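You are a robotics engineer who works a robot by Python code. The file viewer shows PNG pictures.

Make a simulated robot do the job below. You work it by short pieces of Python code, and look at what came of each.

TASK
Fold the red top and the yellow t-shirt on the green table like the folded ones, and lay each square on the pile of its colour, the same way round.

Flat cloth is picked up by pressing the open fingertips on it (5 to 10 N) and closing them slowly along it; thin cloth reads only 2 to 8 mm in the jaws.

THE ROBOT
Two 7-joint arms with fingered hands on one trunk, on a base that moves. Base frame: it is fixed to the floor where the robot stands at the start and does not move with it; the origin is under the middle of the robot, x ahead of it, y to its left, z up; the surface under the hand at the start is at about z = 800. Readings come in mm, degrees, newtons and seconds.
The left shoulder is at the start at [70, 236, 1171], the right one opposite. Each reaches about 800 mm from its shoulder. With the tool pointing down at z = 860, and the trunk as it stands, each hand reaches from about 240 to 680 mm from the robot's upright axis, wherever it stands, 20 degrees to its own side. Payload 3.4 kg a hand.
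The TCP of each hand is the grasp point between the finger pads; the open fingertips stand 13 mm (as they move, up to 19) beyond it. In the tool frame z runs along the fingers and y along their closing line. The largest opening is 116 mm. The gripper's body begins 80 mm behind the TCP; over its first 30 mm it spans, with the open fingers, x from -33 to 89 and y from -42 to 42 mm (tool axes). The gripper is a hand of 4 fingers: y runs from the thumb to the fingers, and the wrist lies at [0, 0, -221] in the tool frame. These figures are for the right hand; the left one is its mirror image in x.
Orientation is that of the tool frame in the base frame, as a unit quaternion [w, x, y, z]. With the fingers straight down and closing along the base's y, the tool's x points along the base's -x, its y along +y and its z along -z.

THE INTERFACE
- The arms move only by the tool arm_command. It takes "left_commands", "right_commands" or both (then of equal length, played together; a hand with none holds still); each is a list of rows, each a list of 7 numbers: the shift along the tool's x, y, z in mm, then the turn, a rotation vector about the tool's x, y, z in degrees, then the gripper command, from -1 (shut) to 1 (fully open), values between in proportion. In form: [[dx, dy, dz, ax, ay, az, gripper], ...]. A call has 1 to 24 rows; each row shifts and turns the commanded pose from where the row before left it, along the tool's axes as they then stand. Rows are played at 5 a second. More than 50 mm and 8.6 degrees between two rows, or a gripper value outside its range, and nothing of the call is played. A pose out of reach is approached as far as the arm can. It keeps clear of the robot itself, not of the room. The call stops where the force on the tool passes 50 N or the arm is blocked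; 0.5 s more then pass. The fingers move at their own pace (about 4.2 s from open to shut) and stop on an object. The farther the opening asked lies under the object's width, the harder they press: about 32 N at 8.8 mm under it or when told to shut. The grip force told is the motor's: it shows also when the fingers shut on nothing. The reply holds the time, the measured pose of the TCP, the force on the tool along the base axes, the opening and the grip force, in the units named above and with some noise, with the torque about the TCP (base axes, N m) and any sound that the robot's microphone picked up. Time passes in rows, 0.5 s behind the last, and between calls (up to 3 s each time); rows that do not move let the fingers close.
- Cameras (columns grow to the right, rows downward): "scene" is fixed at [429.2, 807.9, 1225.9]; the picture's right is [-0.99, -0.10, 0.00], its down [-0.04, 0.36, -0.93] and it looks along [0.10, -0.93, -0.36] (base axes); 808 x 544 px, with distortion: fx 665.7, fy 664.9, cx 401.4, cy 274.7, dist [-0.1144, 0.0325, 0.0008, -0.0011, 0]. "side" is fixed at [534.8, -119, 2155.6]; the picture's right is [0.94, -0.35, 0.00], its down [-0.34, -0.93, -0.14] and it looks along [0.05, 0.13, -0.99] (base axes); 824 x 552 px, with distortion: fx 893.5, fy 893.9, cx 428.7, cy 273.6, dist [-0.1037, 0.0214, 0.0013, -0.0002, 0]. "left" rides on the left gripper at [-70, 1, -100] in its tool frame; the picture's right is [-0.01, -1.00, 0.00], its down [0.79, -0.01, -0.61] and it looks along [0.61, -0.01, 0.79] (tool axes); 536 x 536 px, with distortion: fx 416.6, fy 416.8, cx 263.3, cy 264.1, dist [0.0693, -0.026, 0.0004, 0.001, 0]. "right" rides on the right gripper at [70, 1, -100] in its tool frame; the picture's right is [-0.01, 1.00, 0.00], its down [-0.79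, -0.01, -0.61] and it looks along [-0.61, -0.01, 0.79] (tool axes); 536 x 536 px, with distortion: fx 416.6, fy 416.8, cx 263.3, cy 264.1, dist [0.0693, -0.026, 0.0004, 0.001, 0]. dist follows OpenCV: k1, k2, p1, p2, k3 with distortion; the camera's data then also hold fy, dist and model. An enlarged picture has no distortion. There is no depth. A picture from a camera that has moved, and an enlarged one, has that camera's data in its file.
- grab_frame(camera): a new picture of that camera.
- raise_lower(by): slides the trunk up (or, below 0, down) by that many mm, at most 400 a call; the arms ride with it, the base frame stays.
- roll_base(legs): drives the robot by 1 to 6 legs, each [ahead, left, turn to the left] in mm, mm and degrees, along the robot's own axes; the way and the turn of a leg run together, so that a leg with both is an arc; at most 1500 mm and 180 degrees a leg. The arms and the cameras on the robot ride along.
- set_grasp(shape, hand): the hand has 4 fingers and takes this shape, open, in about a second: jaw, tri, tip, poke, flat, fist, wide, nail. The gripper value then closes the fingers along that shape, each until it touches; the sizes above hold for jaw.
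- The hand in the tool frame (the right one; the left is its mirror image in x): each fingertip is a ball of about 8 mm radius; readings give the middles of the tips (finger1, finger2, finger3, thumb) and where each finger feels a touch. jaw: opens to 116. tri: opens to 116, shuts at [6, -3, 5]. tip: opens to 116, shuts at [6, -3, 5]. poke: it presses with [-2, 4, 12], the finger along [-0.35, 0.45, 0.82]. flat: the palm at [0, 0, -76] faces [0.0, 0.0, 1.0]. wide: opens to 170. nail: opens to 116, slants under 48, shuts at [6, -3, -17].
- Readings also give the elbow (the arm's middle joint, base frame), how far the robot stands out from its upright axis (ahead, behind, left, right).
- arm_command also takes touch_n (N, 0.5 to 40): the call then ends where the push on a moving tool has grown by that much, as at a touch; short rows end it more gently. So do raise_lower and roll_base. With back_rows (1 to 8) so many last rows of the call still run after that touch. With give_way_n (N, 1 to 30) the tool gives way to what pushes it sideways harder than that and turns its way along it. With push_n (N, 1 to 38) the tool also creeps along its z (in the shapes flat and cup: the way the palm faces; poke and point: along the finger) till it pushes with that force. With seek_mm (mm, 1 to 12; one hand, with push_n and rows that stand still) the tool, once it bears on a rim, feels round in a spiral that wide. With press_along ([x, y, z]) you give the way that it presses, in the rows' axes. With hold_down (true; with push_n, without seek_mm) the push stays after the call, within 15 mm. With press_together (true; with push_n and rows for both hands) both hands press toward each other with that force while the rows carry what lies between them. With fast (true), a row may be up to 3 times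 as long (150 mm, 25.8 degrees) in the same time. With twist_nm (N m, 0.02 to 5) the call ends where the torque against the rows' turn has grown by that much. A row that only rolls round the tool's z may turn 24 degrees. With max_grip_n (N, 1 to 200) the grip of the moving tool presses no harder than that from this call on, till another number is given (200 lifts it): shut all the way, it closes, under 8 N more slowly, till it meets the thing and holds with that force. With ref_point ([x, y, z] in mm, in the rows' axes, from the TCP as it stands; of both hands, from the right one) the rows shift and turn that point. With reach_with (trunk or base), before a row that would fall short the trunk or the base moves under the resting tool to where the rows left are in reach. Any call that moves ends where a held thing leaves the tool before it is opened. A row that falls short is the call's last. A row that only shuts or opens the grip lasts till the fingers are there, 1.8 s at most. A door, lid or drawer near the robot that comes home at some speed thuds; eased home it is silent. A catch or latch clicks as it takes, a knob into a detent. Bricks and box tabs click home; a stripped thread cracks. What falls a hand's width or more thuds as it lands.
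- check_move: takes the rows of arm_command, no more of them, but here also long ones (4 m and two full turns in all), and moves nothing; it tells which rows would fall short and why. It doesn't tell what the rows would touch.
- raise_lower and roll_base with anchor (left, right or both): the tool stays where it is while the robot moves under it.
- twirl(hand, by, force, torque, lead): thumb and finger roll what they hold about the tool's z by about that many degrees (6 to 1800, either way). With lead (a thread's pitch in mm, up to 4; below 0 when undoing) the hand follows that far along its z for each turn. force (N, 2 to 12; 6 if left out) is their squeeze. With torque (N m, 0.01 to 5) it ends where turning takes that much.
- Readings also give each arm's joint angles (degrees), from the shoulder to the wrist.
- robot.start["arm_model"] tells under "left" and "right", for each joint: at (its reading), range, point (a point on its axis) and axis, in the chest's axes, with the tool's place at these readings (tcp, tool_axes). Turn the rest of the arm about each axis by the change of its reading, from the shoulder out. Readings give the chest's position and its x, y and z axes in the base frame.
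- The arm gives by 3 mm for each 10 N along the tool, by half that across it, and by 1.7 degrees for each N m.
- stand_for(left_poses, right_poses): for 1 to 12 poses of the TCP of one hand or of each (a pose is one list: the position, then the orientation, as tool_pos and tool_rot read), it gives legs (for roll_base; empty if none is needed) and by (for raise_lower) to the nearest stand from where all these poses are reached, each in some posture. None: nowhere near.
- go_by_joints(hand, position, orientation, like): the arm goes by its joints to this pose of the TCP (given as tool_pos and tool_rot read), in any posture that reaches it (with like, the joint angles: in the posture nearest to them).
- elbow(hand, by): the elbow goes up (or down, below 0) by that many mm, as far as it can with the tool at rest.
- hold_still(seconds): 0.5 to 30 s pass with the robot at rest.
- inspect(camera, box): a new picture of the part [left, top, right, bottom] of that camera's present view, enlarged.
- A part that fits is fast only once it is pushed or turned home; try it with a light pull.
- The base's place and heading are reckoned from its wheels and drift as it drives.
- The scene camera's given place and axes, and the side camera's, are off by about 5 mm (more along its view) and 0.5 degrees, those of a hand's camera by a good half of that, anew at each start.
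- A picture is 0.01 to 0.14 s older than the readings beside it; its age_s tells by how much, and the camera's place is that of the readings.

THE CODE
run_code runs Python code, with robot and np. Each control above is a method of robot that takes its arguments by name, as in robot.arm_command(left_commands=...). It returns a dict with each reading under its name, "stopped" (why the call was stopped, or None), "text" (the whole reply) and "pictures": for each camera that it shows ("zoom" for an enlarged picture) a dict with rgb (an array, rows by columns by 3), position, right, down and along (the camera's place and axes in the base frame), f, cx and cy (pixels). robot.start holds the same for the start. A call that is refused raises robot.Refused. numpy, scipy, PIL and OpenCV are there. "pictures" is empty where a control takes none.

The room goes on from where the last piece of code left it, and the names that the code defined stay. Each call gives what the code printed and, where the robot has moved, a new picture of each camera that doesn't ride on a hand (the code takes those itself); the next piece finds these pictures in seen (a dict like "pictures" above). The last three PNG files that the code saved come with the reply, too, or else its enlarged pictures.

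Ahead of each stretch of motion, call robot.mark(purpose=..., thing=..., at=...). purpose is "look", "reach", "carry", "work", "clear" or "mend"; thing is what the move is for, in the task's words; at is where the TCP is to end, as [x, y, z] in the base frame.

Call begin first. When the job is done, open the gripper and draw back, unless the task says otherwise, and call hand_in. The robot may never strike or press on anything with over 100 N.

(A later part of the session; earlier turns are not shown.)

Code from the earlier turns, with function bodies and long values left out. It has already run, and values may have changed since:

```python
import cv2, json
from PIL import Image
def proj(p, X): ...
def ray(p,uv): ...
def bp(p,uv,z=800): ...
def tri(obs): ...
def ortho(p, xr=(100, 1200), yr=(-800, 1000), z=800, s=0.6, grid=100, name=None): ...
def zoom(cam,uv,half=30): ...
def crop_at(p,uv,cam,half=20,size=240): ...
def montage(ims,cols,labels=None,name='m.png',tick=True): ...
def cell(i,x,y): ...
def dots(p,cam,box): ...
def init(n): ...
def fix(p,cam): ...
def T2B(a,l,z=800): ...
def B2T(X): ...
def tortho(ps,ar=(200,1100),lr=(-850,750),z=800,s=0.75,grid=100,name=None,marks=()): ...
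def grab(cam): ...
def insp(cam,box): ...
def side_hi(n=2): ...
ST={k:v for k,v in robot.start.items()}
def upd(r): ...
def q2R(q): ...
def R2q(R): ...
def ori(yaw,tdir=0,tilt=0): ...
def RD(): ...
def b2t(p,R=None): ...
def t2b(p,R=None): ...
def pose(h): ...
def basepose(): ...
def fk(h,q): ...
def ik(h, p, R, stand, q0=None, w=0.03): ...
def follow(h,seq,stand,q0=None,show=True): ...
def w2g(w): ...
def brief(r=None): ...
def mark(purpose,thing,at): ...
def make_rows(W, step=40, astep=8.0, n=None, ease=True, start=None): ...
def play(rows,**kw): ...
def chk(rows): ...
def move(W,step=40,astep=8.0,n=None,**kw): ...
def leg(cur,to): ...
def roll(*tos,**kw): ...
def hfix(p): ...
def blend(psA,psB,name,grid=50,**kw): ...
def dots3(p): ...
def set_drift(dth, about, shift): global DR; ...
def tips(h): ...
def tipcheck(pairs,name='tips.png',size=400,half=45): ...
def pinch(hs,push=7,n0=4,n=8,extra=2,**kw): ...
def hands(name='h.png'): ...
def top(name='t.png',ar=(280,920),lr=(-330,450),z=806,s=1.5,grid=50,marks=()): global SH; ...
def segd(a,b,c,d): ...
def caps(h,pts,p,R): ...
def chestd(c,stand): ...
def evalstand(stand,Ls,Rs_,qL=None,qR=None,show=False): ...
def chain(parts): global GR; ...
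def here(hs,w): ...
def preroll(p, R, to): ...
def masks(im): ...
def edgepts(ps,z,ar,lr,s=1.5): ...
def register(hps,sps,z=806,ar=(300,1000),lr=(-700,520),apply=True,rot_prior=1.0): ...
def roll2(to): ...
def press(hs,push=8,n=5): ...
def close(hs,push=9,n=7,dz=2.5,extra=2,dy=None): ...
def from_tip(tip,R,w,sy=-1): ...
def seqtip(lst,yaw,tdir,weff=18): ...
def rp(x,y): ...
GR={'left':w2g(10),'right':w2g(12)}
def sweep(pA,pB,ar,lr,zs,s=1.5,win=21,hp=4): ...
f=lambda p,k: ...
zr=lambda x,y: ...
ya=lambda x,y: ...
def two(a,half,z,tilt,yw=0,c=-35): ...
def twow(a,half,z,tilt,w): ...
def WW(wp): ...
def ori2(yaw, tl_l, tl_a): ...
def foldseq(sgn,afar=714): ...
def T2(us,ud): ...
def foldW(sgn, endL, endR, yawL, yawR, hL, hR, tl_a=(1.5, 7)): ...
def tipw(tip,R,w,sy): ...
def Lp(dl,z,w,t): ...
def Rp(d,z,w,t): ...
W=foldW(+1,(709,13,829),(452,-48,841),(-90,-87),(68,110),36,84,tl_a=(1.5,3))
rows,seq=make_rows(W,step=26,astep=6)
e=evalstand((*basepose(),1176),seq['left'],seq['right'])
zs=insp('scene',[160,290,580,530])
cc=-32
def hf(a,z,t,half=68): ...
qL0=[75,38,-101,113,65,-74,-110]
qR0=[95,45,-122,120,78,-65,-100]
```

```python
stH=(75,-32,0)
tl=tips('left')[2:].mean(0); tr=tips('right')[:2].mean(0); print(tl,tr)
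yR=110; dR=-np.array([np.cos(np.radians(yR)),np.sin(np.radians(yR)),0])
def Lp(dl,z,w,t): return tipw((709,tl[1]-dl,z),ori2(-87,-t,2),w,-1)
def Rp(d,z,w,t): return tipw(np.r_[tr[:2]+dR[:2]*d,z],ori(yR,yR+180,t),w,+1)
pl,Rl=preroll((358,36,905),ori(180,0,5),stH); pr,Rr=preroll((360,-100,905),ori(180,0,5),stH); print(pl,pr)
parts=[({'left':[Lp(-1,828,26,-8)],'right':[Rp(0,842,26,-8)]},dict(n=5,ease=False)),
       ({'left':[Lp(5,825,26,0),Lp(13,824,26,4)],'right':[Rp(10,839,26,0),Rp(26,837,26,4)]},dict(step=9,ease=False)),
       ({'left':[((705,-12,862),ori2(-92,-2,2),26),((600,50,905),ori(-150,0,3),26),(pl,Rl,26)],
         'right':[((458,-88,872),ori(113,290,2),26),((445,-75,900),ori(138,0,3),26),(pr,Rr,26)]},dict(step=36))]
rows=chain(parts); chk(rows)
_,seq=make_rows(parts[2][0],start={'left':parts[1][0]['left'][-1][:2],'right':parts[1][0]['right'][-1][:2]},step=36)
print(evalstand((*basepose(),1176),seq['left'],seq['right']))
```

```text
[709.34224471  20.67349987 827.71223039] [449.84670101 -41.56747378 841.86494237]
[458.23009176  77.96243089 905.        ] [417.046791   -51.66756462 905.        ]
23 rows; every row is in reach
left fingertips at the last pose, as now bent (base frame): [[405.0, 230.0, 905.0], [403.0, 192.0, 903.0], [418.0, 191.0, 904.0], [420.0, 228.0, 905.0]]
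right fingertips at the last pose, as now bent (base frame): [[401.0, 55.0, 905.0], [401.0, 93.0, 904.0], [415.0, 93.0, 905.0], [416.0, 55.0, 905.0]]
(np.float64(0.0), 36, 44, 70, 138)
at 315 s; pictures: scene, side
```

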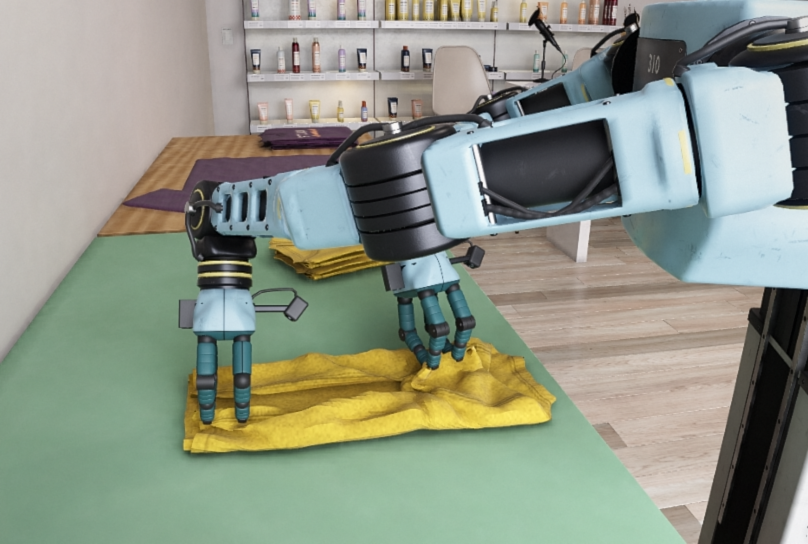

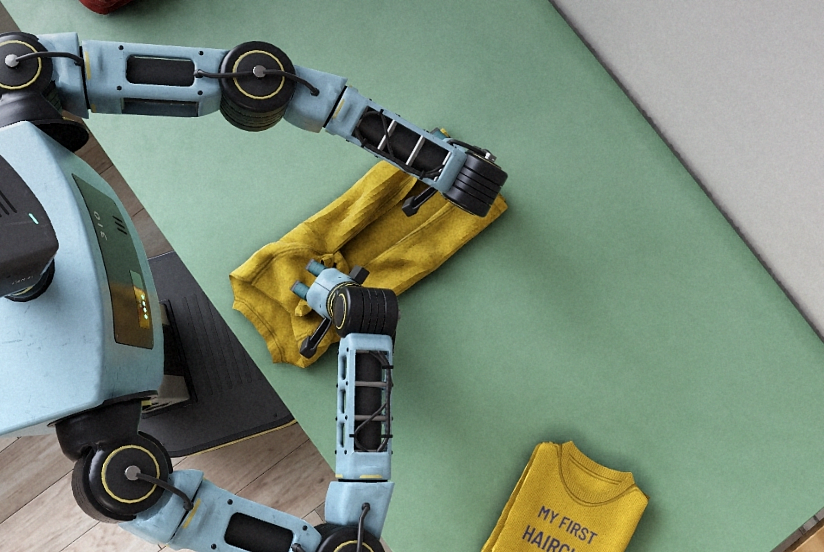

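```python
mark('clear','yellow t-shirt',pr)
r=play(rows); brief()
top('t.png',(300,820),(-220,180),803,1.9,50)
HL,HR=hands('h.png')
zs=insp('scene',[160,290,580,530]); Image.fromarray(zs['rgb']).save('z1.png')
```

```text
left [458.9  77.9 905.7] yaw 162 z [ 0.08 -0.03 -1.  ] w 24.9 gf 0.0 F [-0.6 -0.1 -0.6] q [ 79.  35. -93. 138.  72. -92. -76.]
right [416.8 -52.7 905. ] yaw 162 z [ 0.08 -0.02 -1.  ] w 26.8 gf 0.2 F [ 0.  -0.3 -0.3] q [ 77.  36. -91. 139.  72. -93. -78.]
t 320.7 base [168.3 103.1 -18.5] chest z 1176.6 stopped: None
at 321 s; pictures: scene, side, t.png, h.png, z1.png
```

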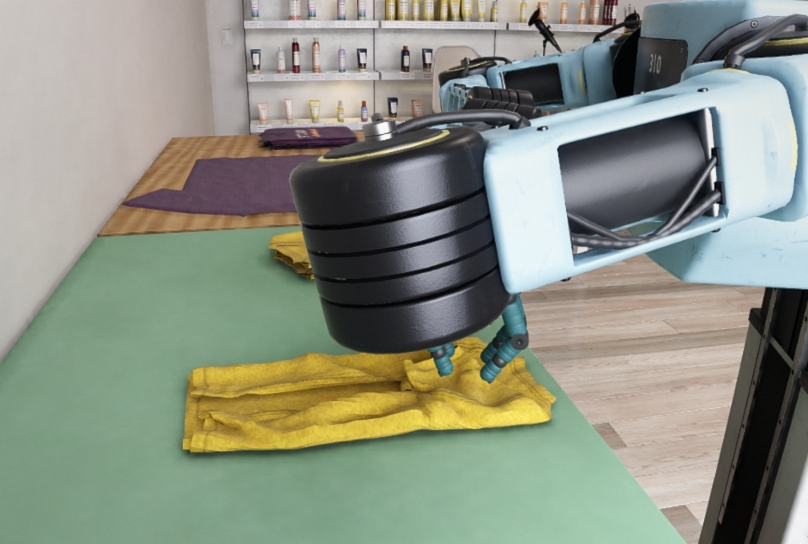

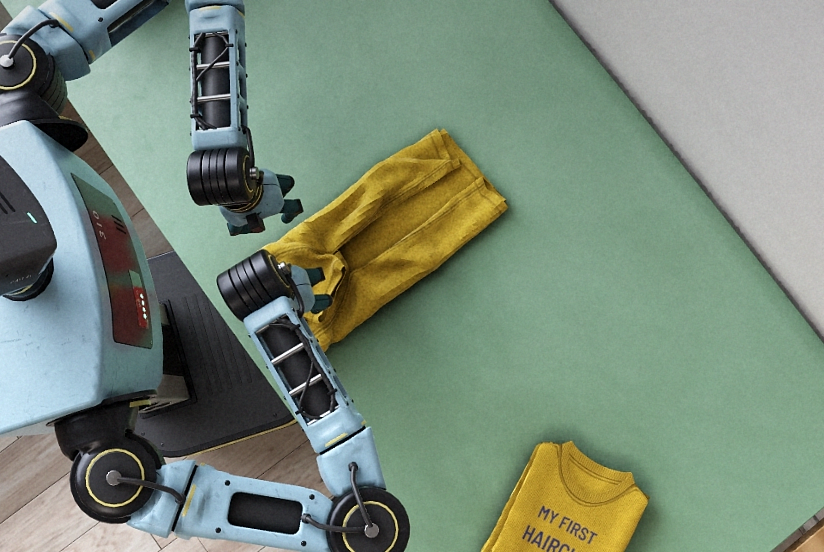

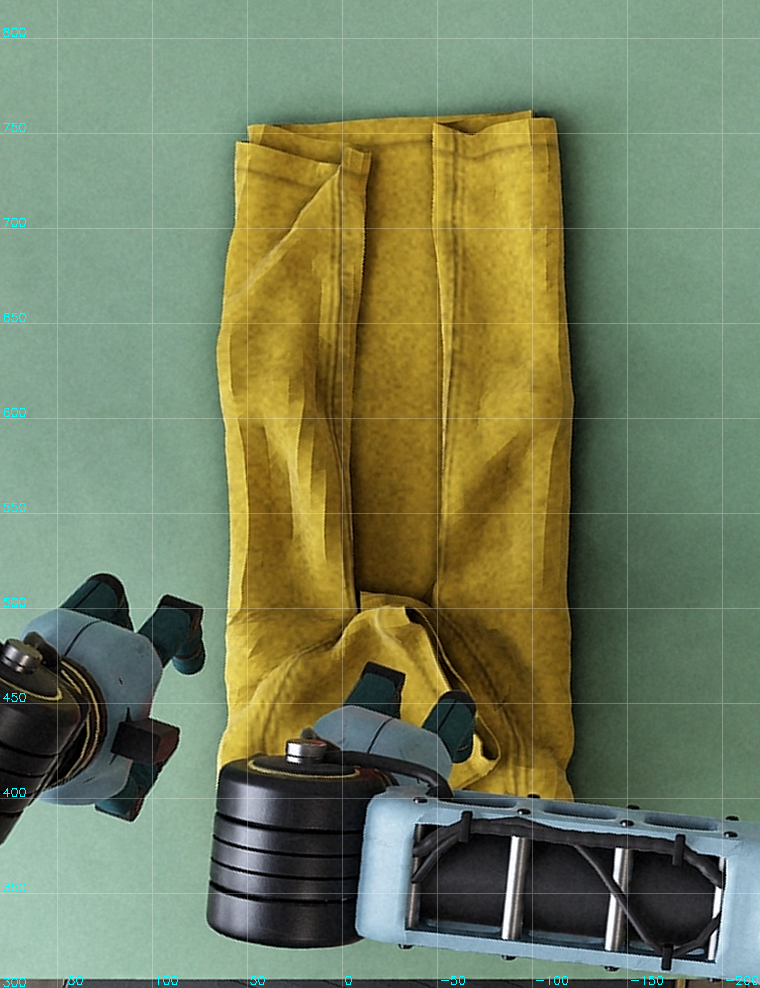

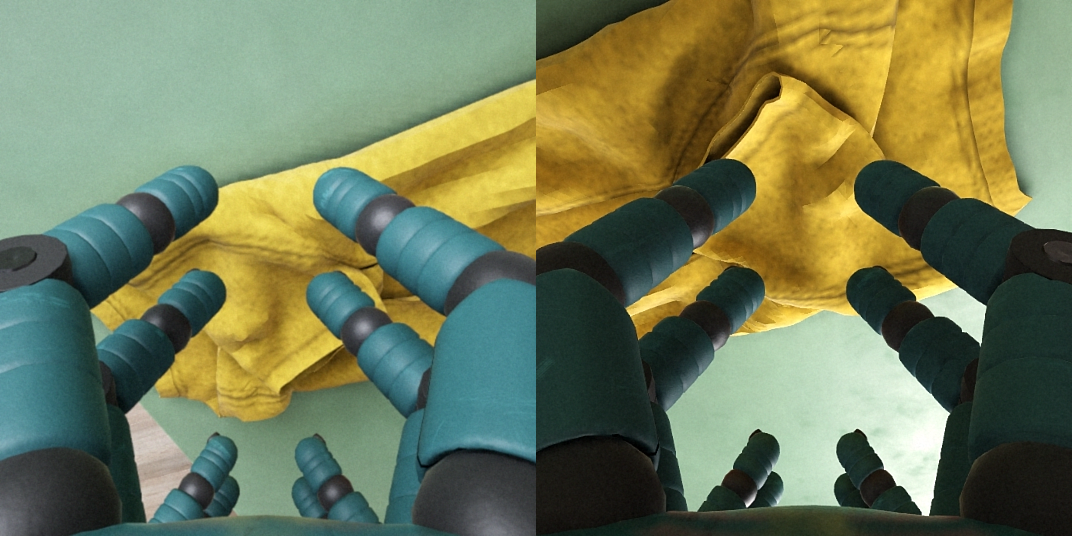

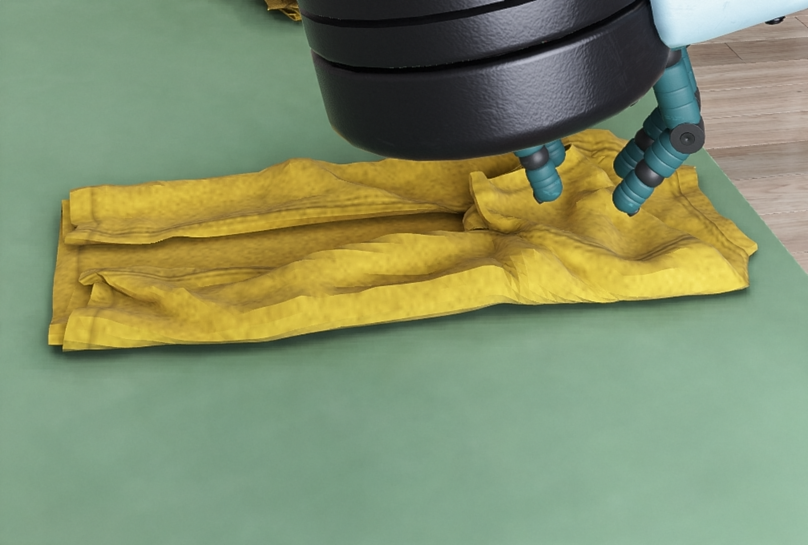

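```python
mark('reach','yellow t-shirt',(360,-100,905))
r=roll2(stH); brief()
top('t.png',(300,820),(-220,180),803,1.9,50)
tipcheck([('left','side'),('right','side'),('left','scene'),('right','scene')])
HL=hfix(grab('left')); HR=hfix(grab('right'))
ims=[tortho(HL,(290,440),(-60,100),803,4,20),tortho(HR,(290,440),(-170,-10),803,4,20),HL['rgb'],HR['rgb']]
montage([cv2.resize(i,(640,600)) for i in ims],2,['L','R','',''],'o.png',tick=False)
```

```text
left [359.5  37.9 906.1] yaw -179 z [ 0.09  0.   -1.  ] w 24.9 gf 0.0 F [-0.3 -0.3 -0.1] q [ 79.  35. -93. 139.  72. -92. -76.]
right [362.9 -98.8 905.2] yaw -179 z [ 0.09  0.01 -1.  ] w 26.8 gf 0.1 F [-0.3 -0.2 -0.1] q [ 77.  36. -91. 139.  71. -93. -78.]
t 322.6 base [ 74.4 -31.4   0.8] chest z 1176.6 stopped: None
at 323 s; pictures: scene, side, t.png, tips.png, o.png
```

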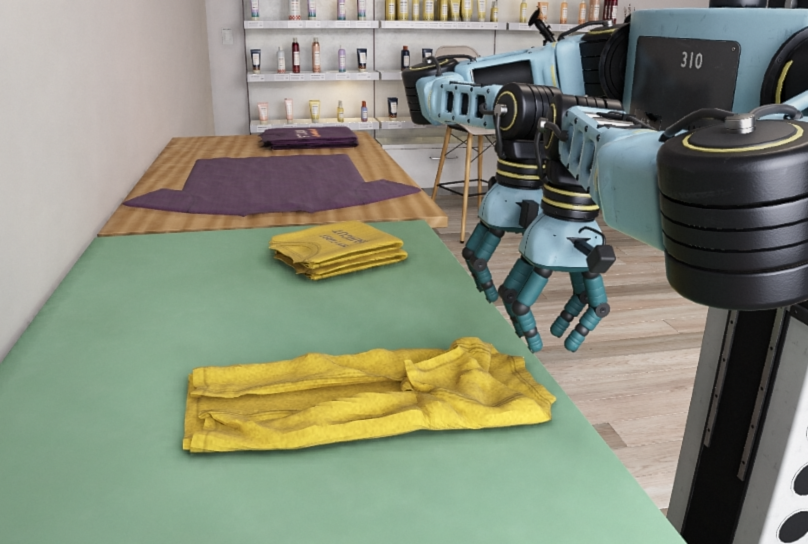

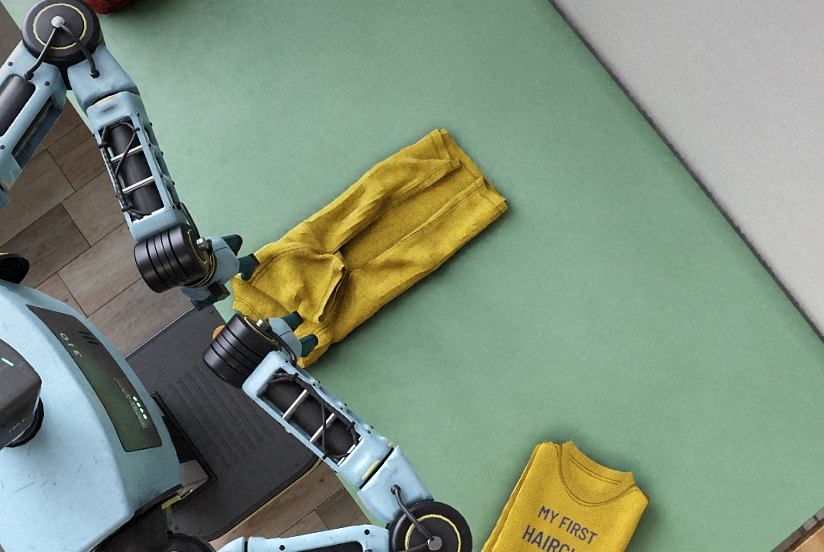

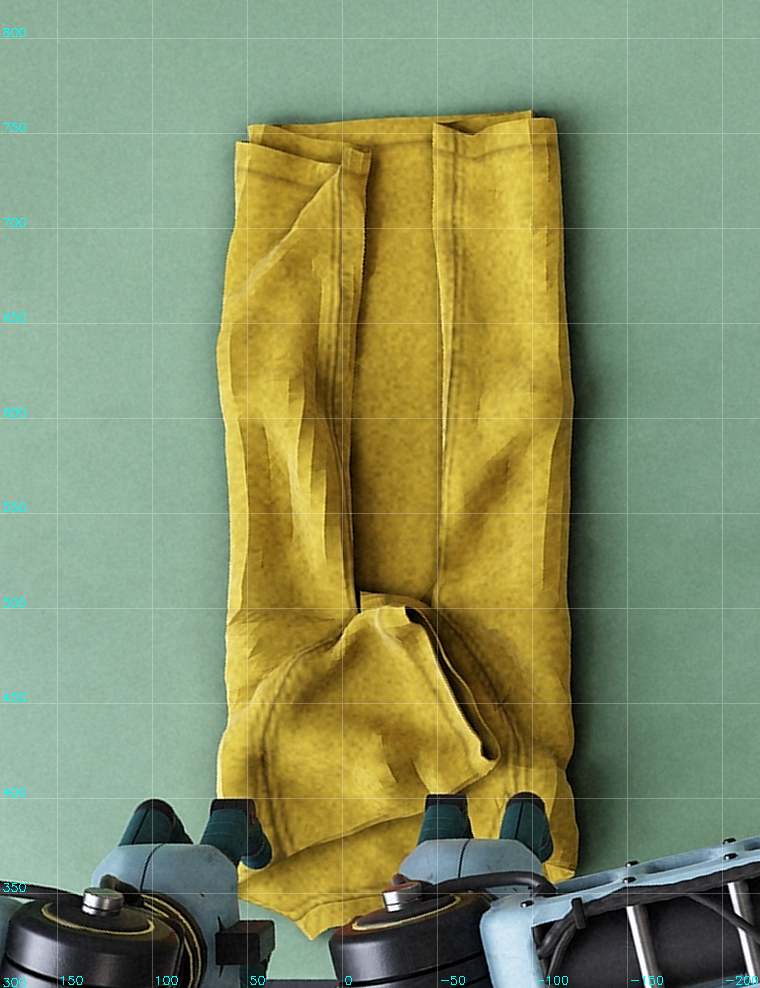

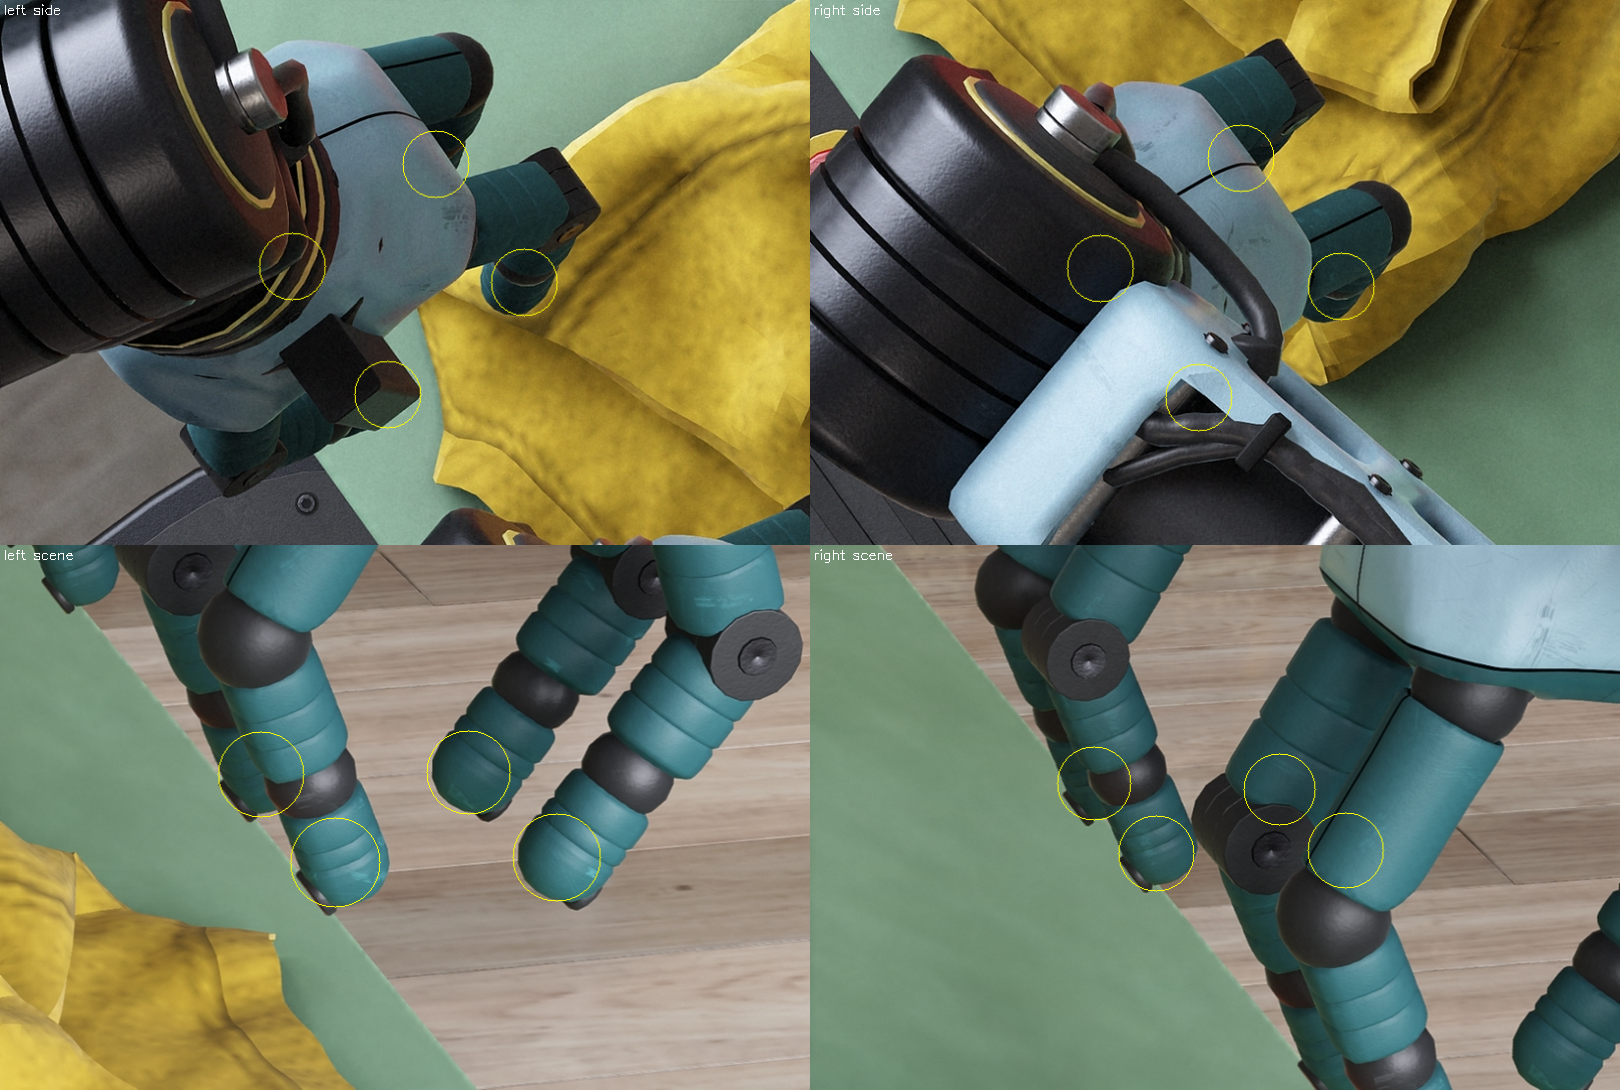

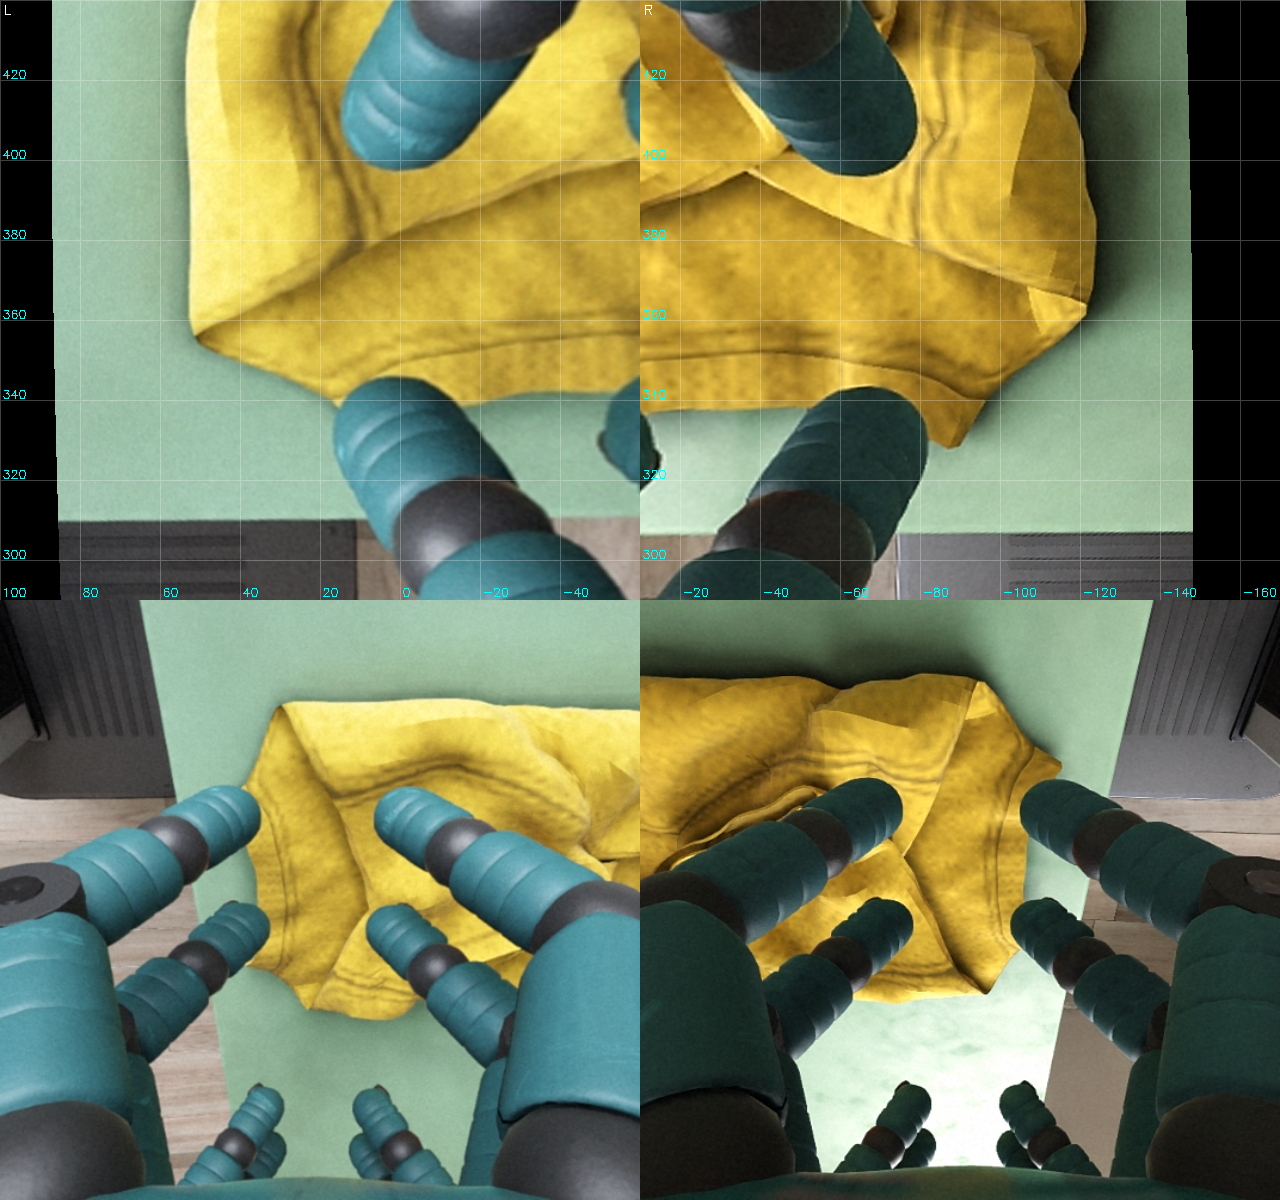

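```python
RL=ori(167,-13,6); RR=ori(195,15,6)
pL=from_tip((321.5,41,815),RL,38,+1); pR=from_tip((324.5,-104.5,815),RR,38,+1); print(pL,pR)
W={'left':[(pL+[0,0,30],RL,38),(pL,RL,38)],'right':[(pR+[0,0,30],RR,38),(pR,RR,38)]}
rows,seq=make_rows(W,step=24); print(evalstand((*basepose(),1176),seq['left'],seq['right']))
rows2=chain([(W,dict(step=24)),({'left':[((359,32,813),RL,0)],'right':[((362,-94,813),RR,0)]},dict(n=3))]); chk(rows2)
```

```text
[347.15462679  35.07716272 822.79487799] [349.93229464 -97.68543719 822.79487799]
(np.float64(0.0), 39, 31, 134, 138)
7 rows; every row is in reach
left fingertips at the last pose, as now bent (base frame): [[304.0, 160.0, 806.0], [308.0, 122.0, 805.0], [349.0, 126.0, 810.0], [346.0, 163.0, 810.0]]
right fingertips at the last pose, as now bent (base frame): [[361.0, -3.0, 806.0], [341.0, 29.0, 806.0], [376.0, 51.0, 810.0], [397.0, 20.0, 810.0]]
at 323 s; pictures: scene, side
```

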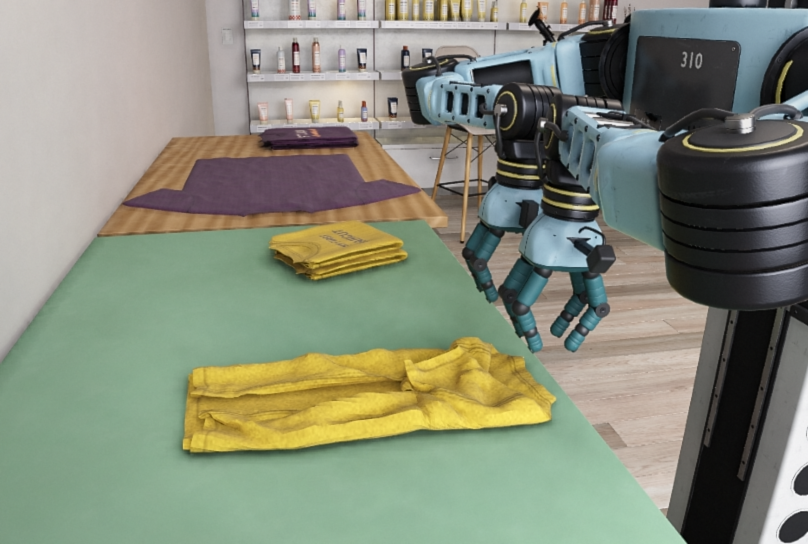

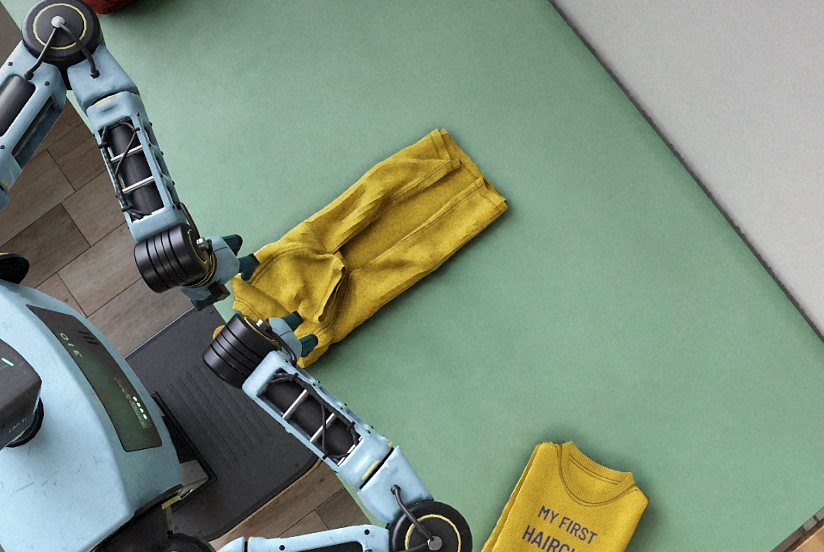

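```python
mark('reach','yellow t-shirt',pR)
r=play(rows); brief()
for h in ('left','right'): print(h,np.round(tips(h)).tolist())
HL,HR=hands('h.png')
```

```text
left [346.6  36.2 822.8] yaw 167 z [ 0.1  -0.02 -0.99] w 36.4 gf 0.1 F [-0.3 -0.5  0.4] q [  72.   34. -106.  135.   55.  -83.  -88.]
right [349.9 -96.7 823.2] yaw -165 z [ 0.1   0.03 -0.99] w 37.4 gf 0.0 F [-0.3 -1.   0.3] q [  70.   36. -105.  136.   54.  -84.  -90.]
t 323.9 base [ 74.3 -31.5   0.8] chest z 1176.7 stopped: None
left [[325.0, 61.0, 817.0], [317.0, 24.0, 814.0], [370.0, 11.0, 820.0], [377.0, 48.0, 821.0]]
right [[329.0, -122.0, 815.0], [320.0, -85.0, 816.0], [372.0, -72.0, 822.0], [382.0, -108.0, 821.0]]
at 324 s; pictures: scene, side, h.png
```

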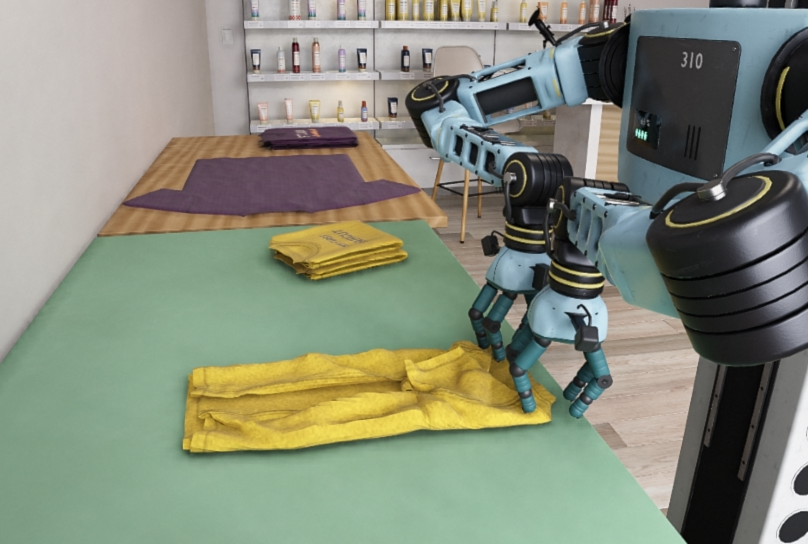

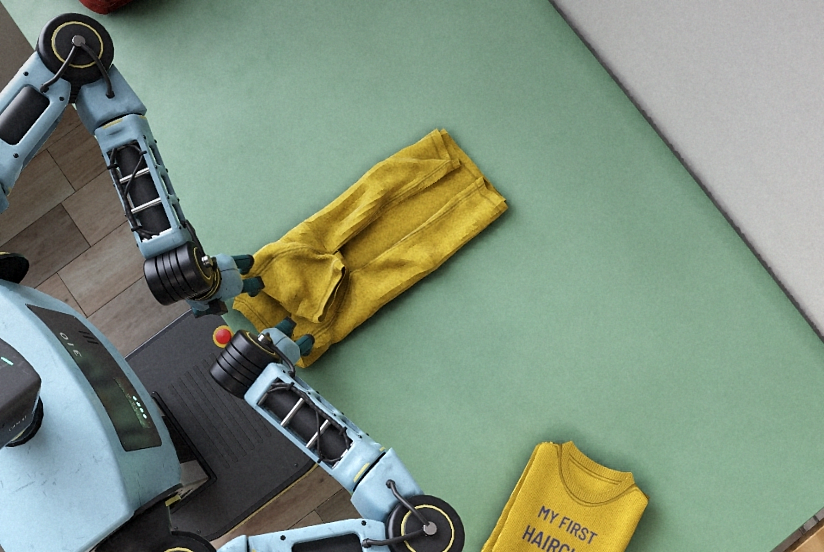

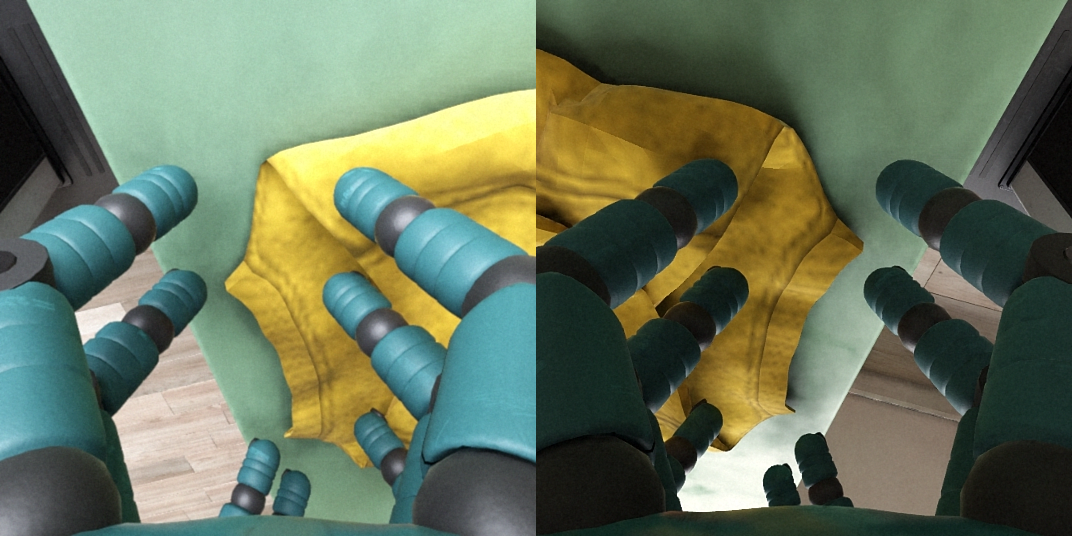

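```python
r=play({'left':[[0,-0.7,1,0,0,0,GR['left']]]*5,'right':[[0,-0.2,1,0,0,0,GR['right']]]*5},push_n=8)
for h in ('left','right'): print(h,np.round(tips(h)).tolist())
r=close(['left','right'],push=8,n=8,dz=3,dy={'left':-12,'right':-12}); brief()
HL,HR=hands('h.png'); top('t.png',(300,820),(-220,180),803,1.9,50)
```

```text
left [[327.0, 59.0, 810.0], [319.0, 22.0, 809.0], [372.0, 10.0, 813.0], [381.0, 47.0, 815.0]]
right [[330.0, -122.0, 809.0], [320.0, -86.0, 809.0], [373.0, -72.0, 813.0], [382.0, -108.0, 813.0]]
left tips [[361.0, 52.0, 813.0], [352.0, 15.0, 812.0], [362.0, 13.0, 812.0], [376.0, 47.0, 812.0]] [[-18.8, 5.5, -0.9], [18.7, 6.0, -0.4], [19.1, -4.4, 0.2], [-17.9, -10.1, 1.4]]
right tips [[366.0, -112.0, 812.0], [351.0, -77.0, 809.0], [365.0, -74.0, 811.0], [374.0, -109.0, 811.0]] [[18.9, 2.6, -0.8], [-18.9, 8.4, 1.2], [-18.6, -6.0, 0.9], [17.9, -6.0, 0.5]]
left [362.3  32.3 812.2] yaw 167 z [ 0.1  -0.02 -0.99] w 16.3 gf 32.0 F [-2.3 -0.   7. ] q [  72.   33. -106.  131.   55.  -82.  -91.]
right [363.5 -93.1 811.1] yaw -165 z [ 0.1   0.03 -0.99] w 13.9 gf 31.6 F [-2.3 -1.6  9.4] q [  70.   35. -105.  131.   54.  -82.  -92.]
t 327.8 base [ 74.3 -31.4   0.8] chest z 1176.7 stopped: None
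at 328 s; pictures: scene, side, h.png, t.png
```

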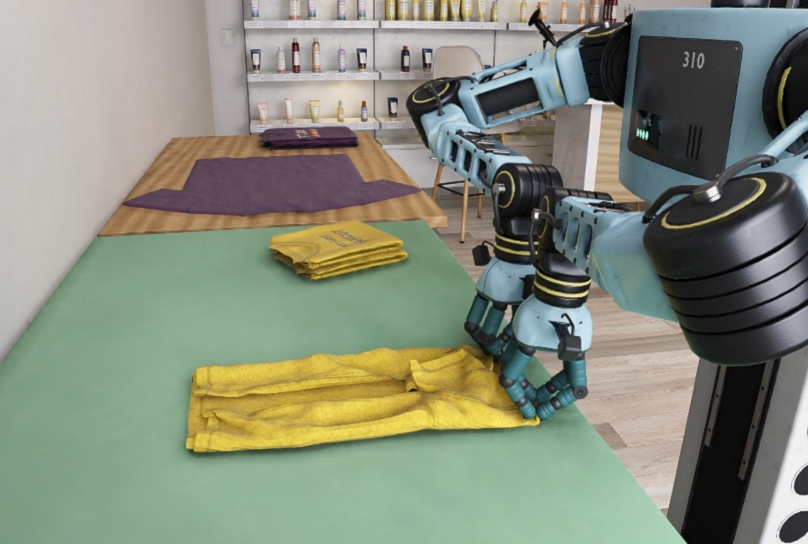

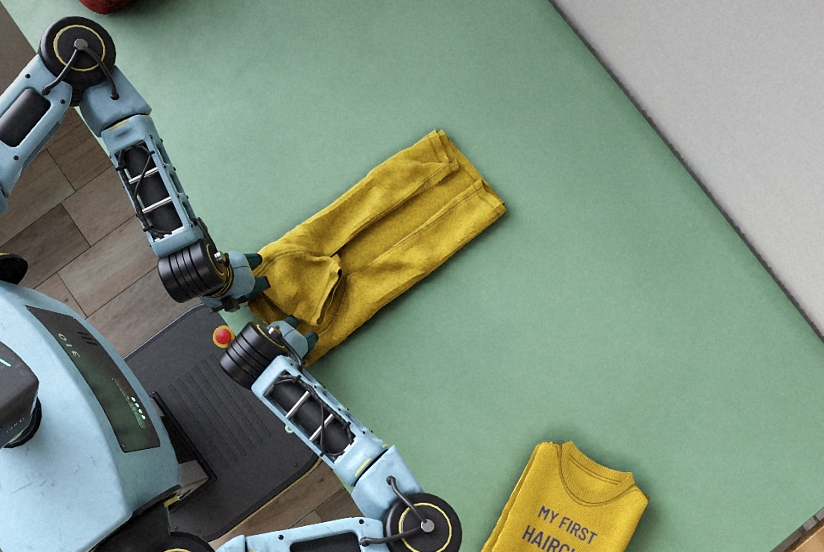

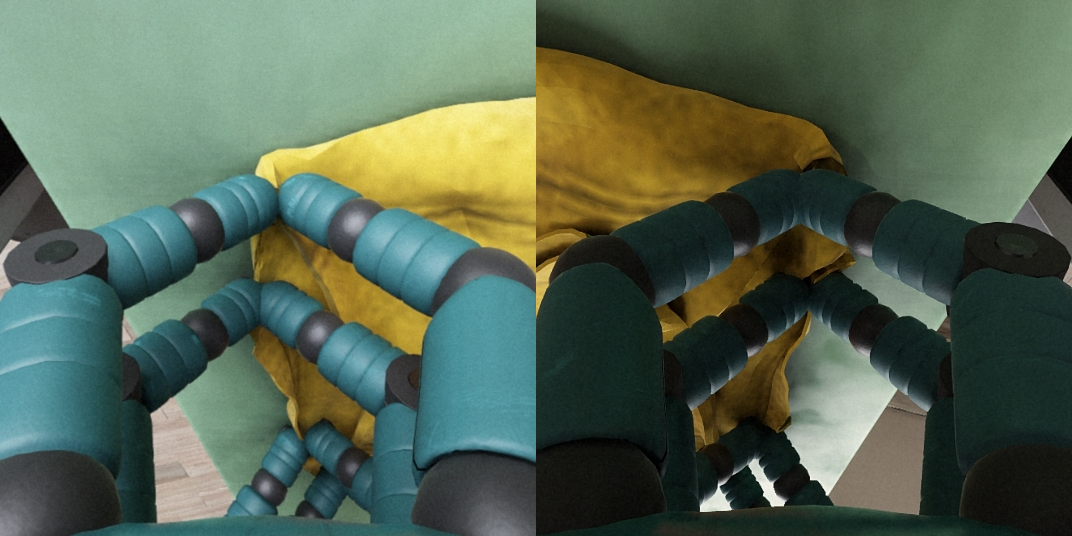

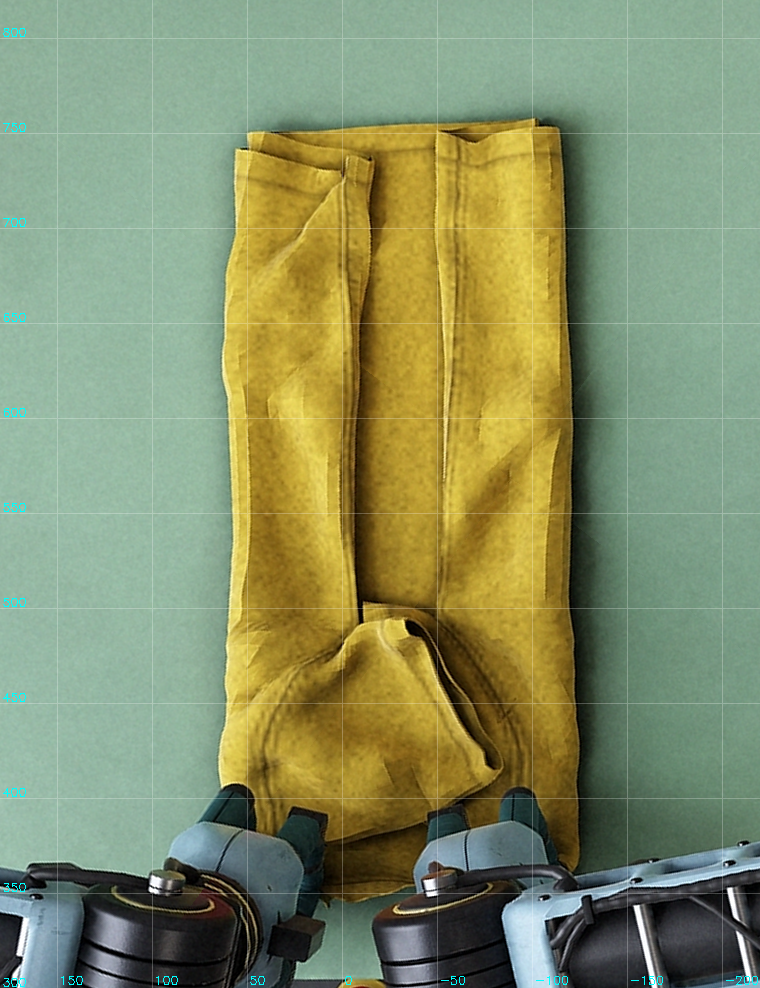

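```python
a=insp('left',[180,130,360,480]); b=insp('right',[190,110,370,480])
a1=insp('left',[200,130,340,270]); a2=insp('left',[200,240,340,380]); b1=insp('right',[200,120,340,260]); b2=insp('right',[200,230,340,370])
zs=insp('scene',[470,330,590,430])
montage([cv2.resize(z['rgb'],(536,536)) for z in (a1,a2,zs,b1,b2)],3,name='z1.png',tick=False)
print({k:v for k,v in ST.items() if 'touch' in k or 'feel' in k}); print(r['text'][-900:])
```

```text
{'left_touch': [[-18.9, 29.0, 12.5], [17.7, 28.7, 13.0], None, None], 'right_touch': [[18.8, 29.2, 12.4], [-18.0, 28.3, 12.6], None, None]}
.8, 130.7, 55.0, -81.5, -90.6]
left_elbow: [247.0, 434.0, 1092.0]
right_tool_pos: [369.2, 24.5, 811.1]
right_tool_rot: [-0.047, 0.878, -0.477, 0.025]
right_wrist_force: [-1.7, -2.2, 9.4]
right_mean force: [-1.75, -1.91, 7.2]
right_ft_torque: [0.11, -0.09, 0.0]
right_width: 13.9
right_grasp_force: 31.6
right_shape: jaw
right_fingertips: [[18.9, 2.6, -0.8], [-18.9, 8.4, 1.2], [-18.6, -6.0, 0.9], [17.9, -6.0, 0.5]]
right_joint angles: [69.8, 34.6, -104.8, 131.4, 53.6, -81.9, -92.4]
right_elbow: [475.0, -261.0, 1087.0]
left joints allow a turn about the tool's z of: [110.0, -340.0]
right joints allow a turn about the tool's z of: [340.0, -110.0]
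trunk travel left (down, up): [-683.0, 257.0]
robot x, y, heading: [75.1, -6.1, 18.8]
stands out: [370.0, 260.0, 430.0, 440.0]
chest position: [80.1, -5.0, 1176.7]
chest axes: [[0.9473, 0.3204, -0.0006], [-0.3204, 0.9473, 0.0], [0.0006, 0.0002, 1.0]]
at 328 s; pictures: z1.png
```

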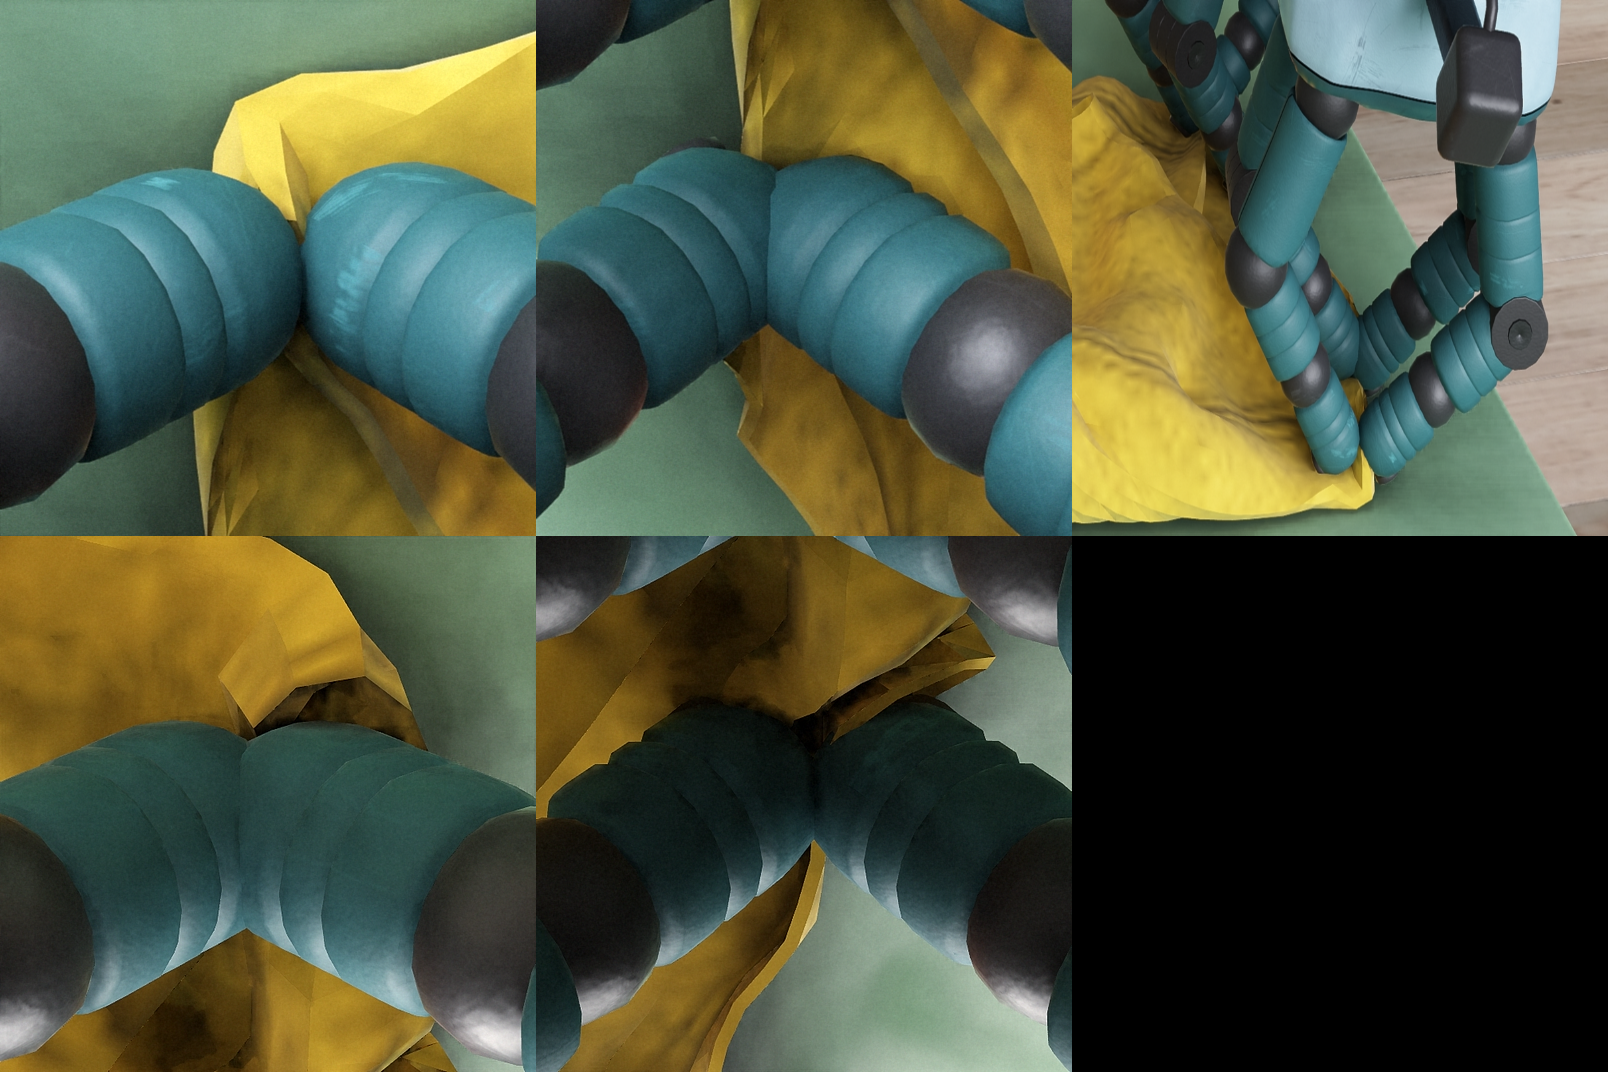

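```python
mark('work','yellow t-shirt',(735,-92,850))
W={'left':[((364,32,840),ori(168,0,5),None),((378,32,885),ori(171,0,3),None)],'right':[((365,-93,840),ori(194,0,5),None),((379,-93,885),ori(191,0,3),None)]}
r=move(W,step=22); brief()
for h in ('left','right'): print(ST[h+'_fingertips'])
HL,HR=hands('h.png')
zs=insp('scene',[380,270,620,450]); Image.fromarray(zs['rgb']).save('z1.png')
```

```text
STOPPED stopped in row 4 (right hand): the held thing left the tool; the commanded pose is now the measured one
left [378.2  32.6 879.6] yaw 170 z [ 0.05 -0.01 -1.  ] w 15.8 gf 31.5 F [-0.  -0.8 -0.7] q [ 78.  34. -96. 132.  70. -88. -91.]
right [378.4 -92.9 880.1] yaw -169 z [ 0.05 -0.   -1.  ] w 5.2 gf 0.1 F [-0.3 -0.3 -0.4] q [ 76.  34. -94. 133.  70. -90. -92.]
t 328.9 base [ 74.3 -31.4   0.8] chest z 1176.7 stopped: stopped in row 4 (right hand): the held thing left the tool; the commanded pose is now the measured one
[[-19.5, 3.8, -0.4], [19.3, 7.1, 0.6], [19.7, -3.9, 0.3], [-18.0, -10.7, 0.7]]
[[18.6, 8.1, 5.5], [-17.9, 13.6, 4.4], [-19.3, -12.8, 3.3], [19.5, -10.4, 4.8]]
at 329 s; pictures: scene, side, h.png, z1.png
```

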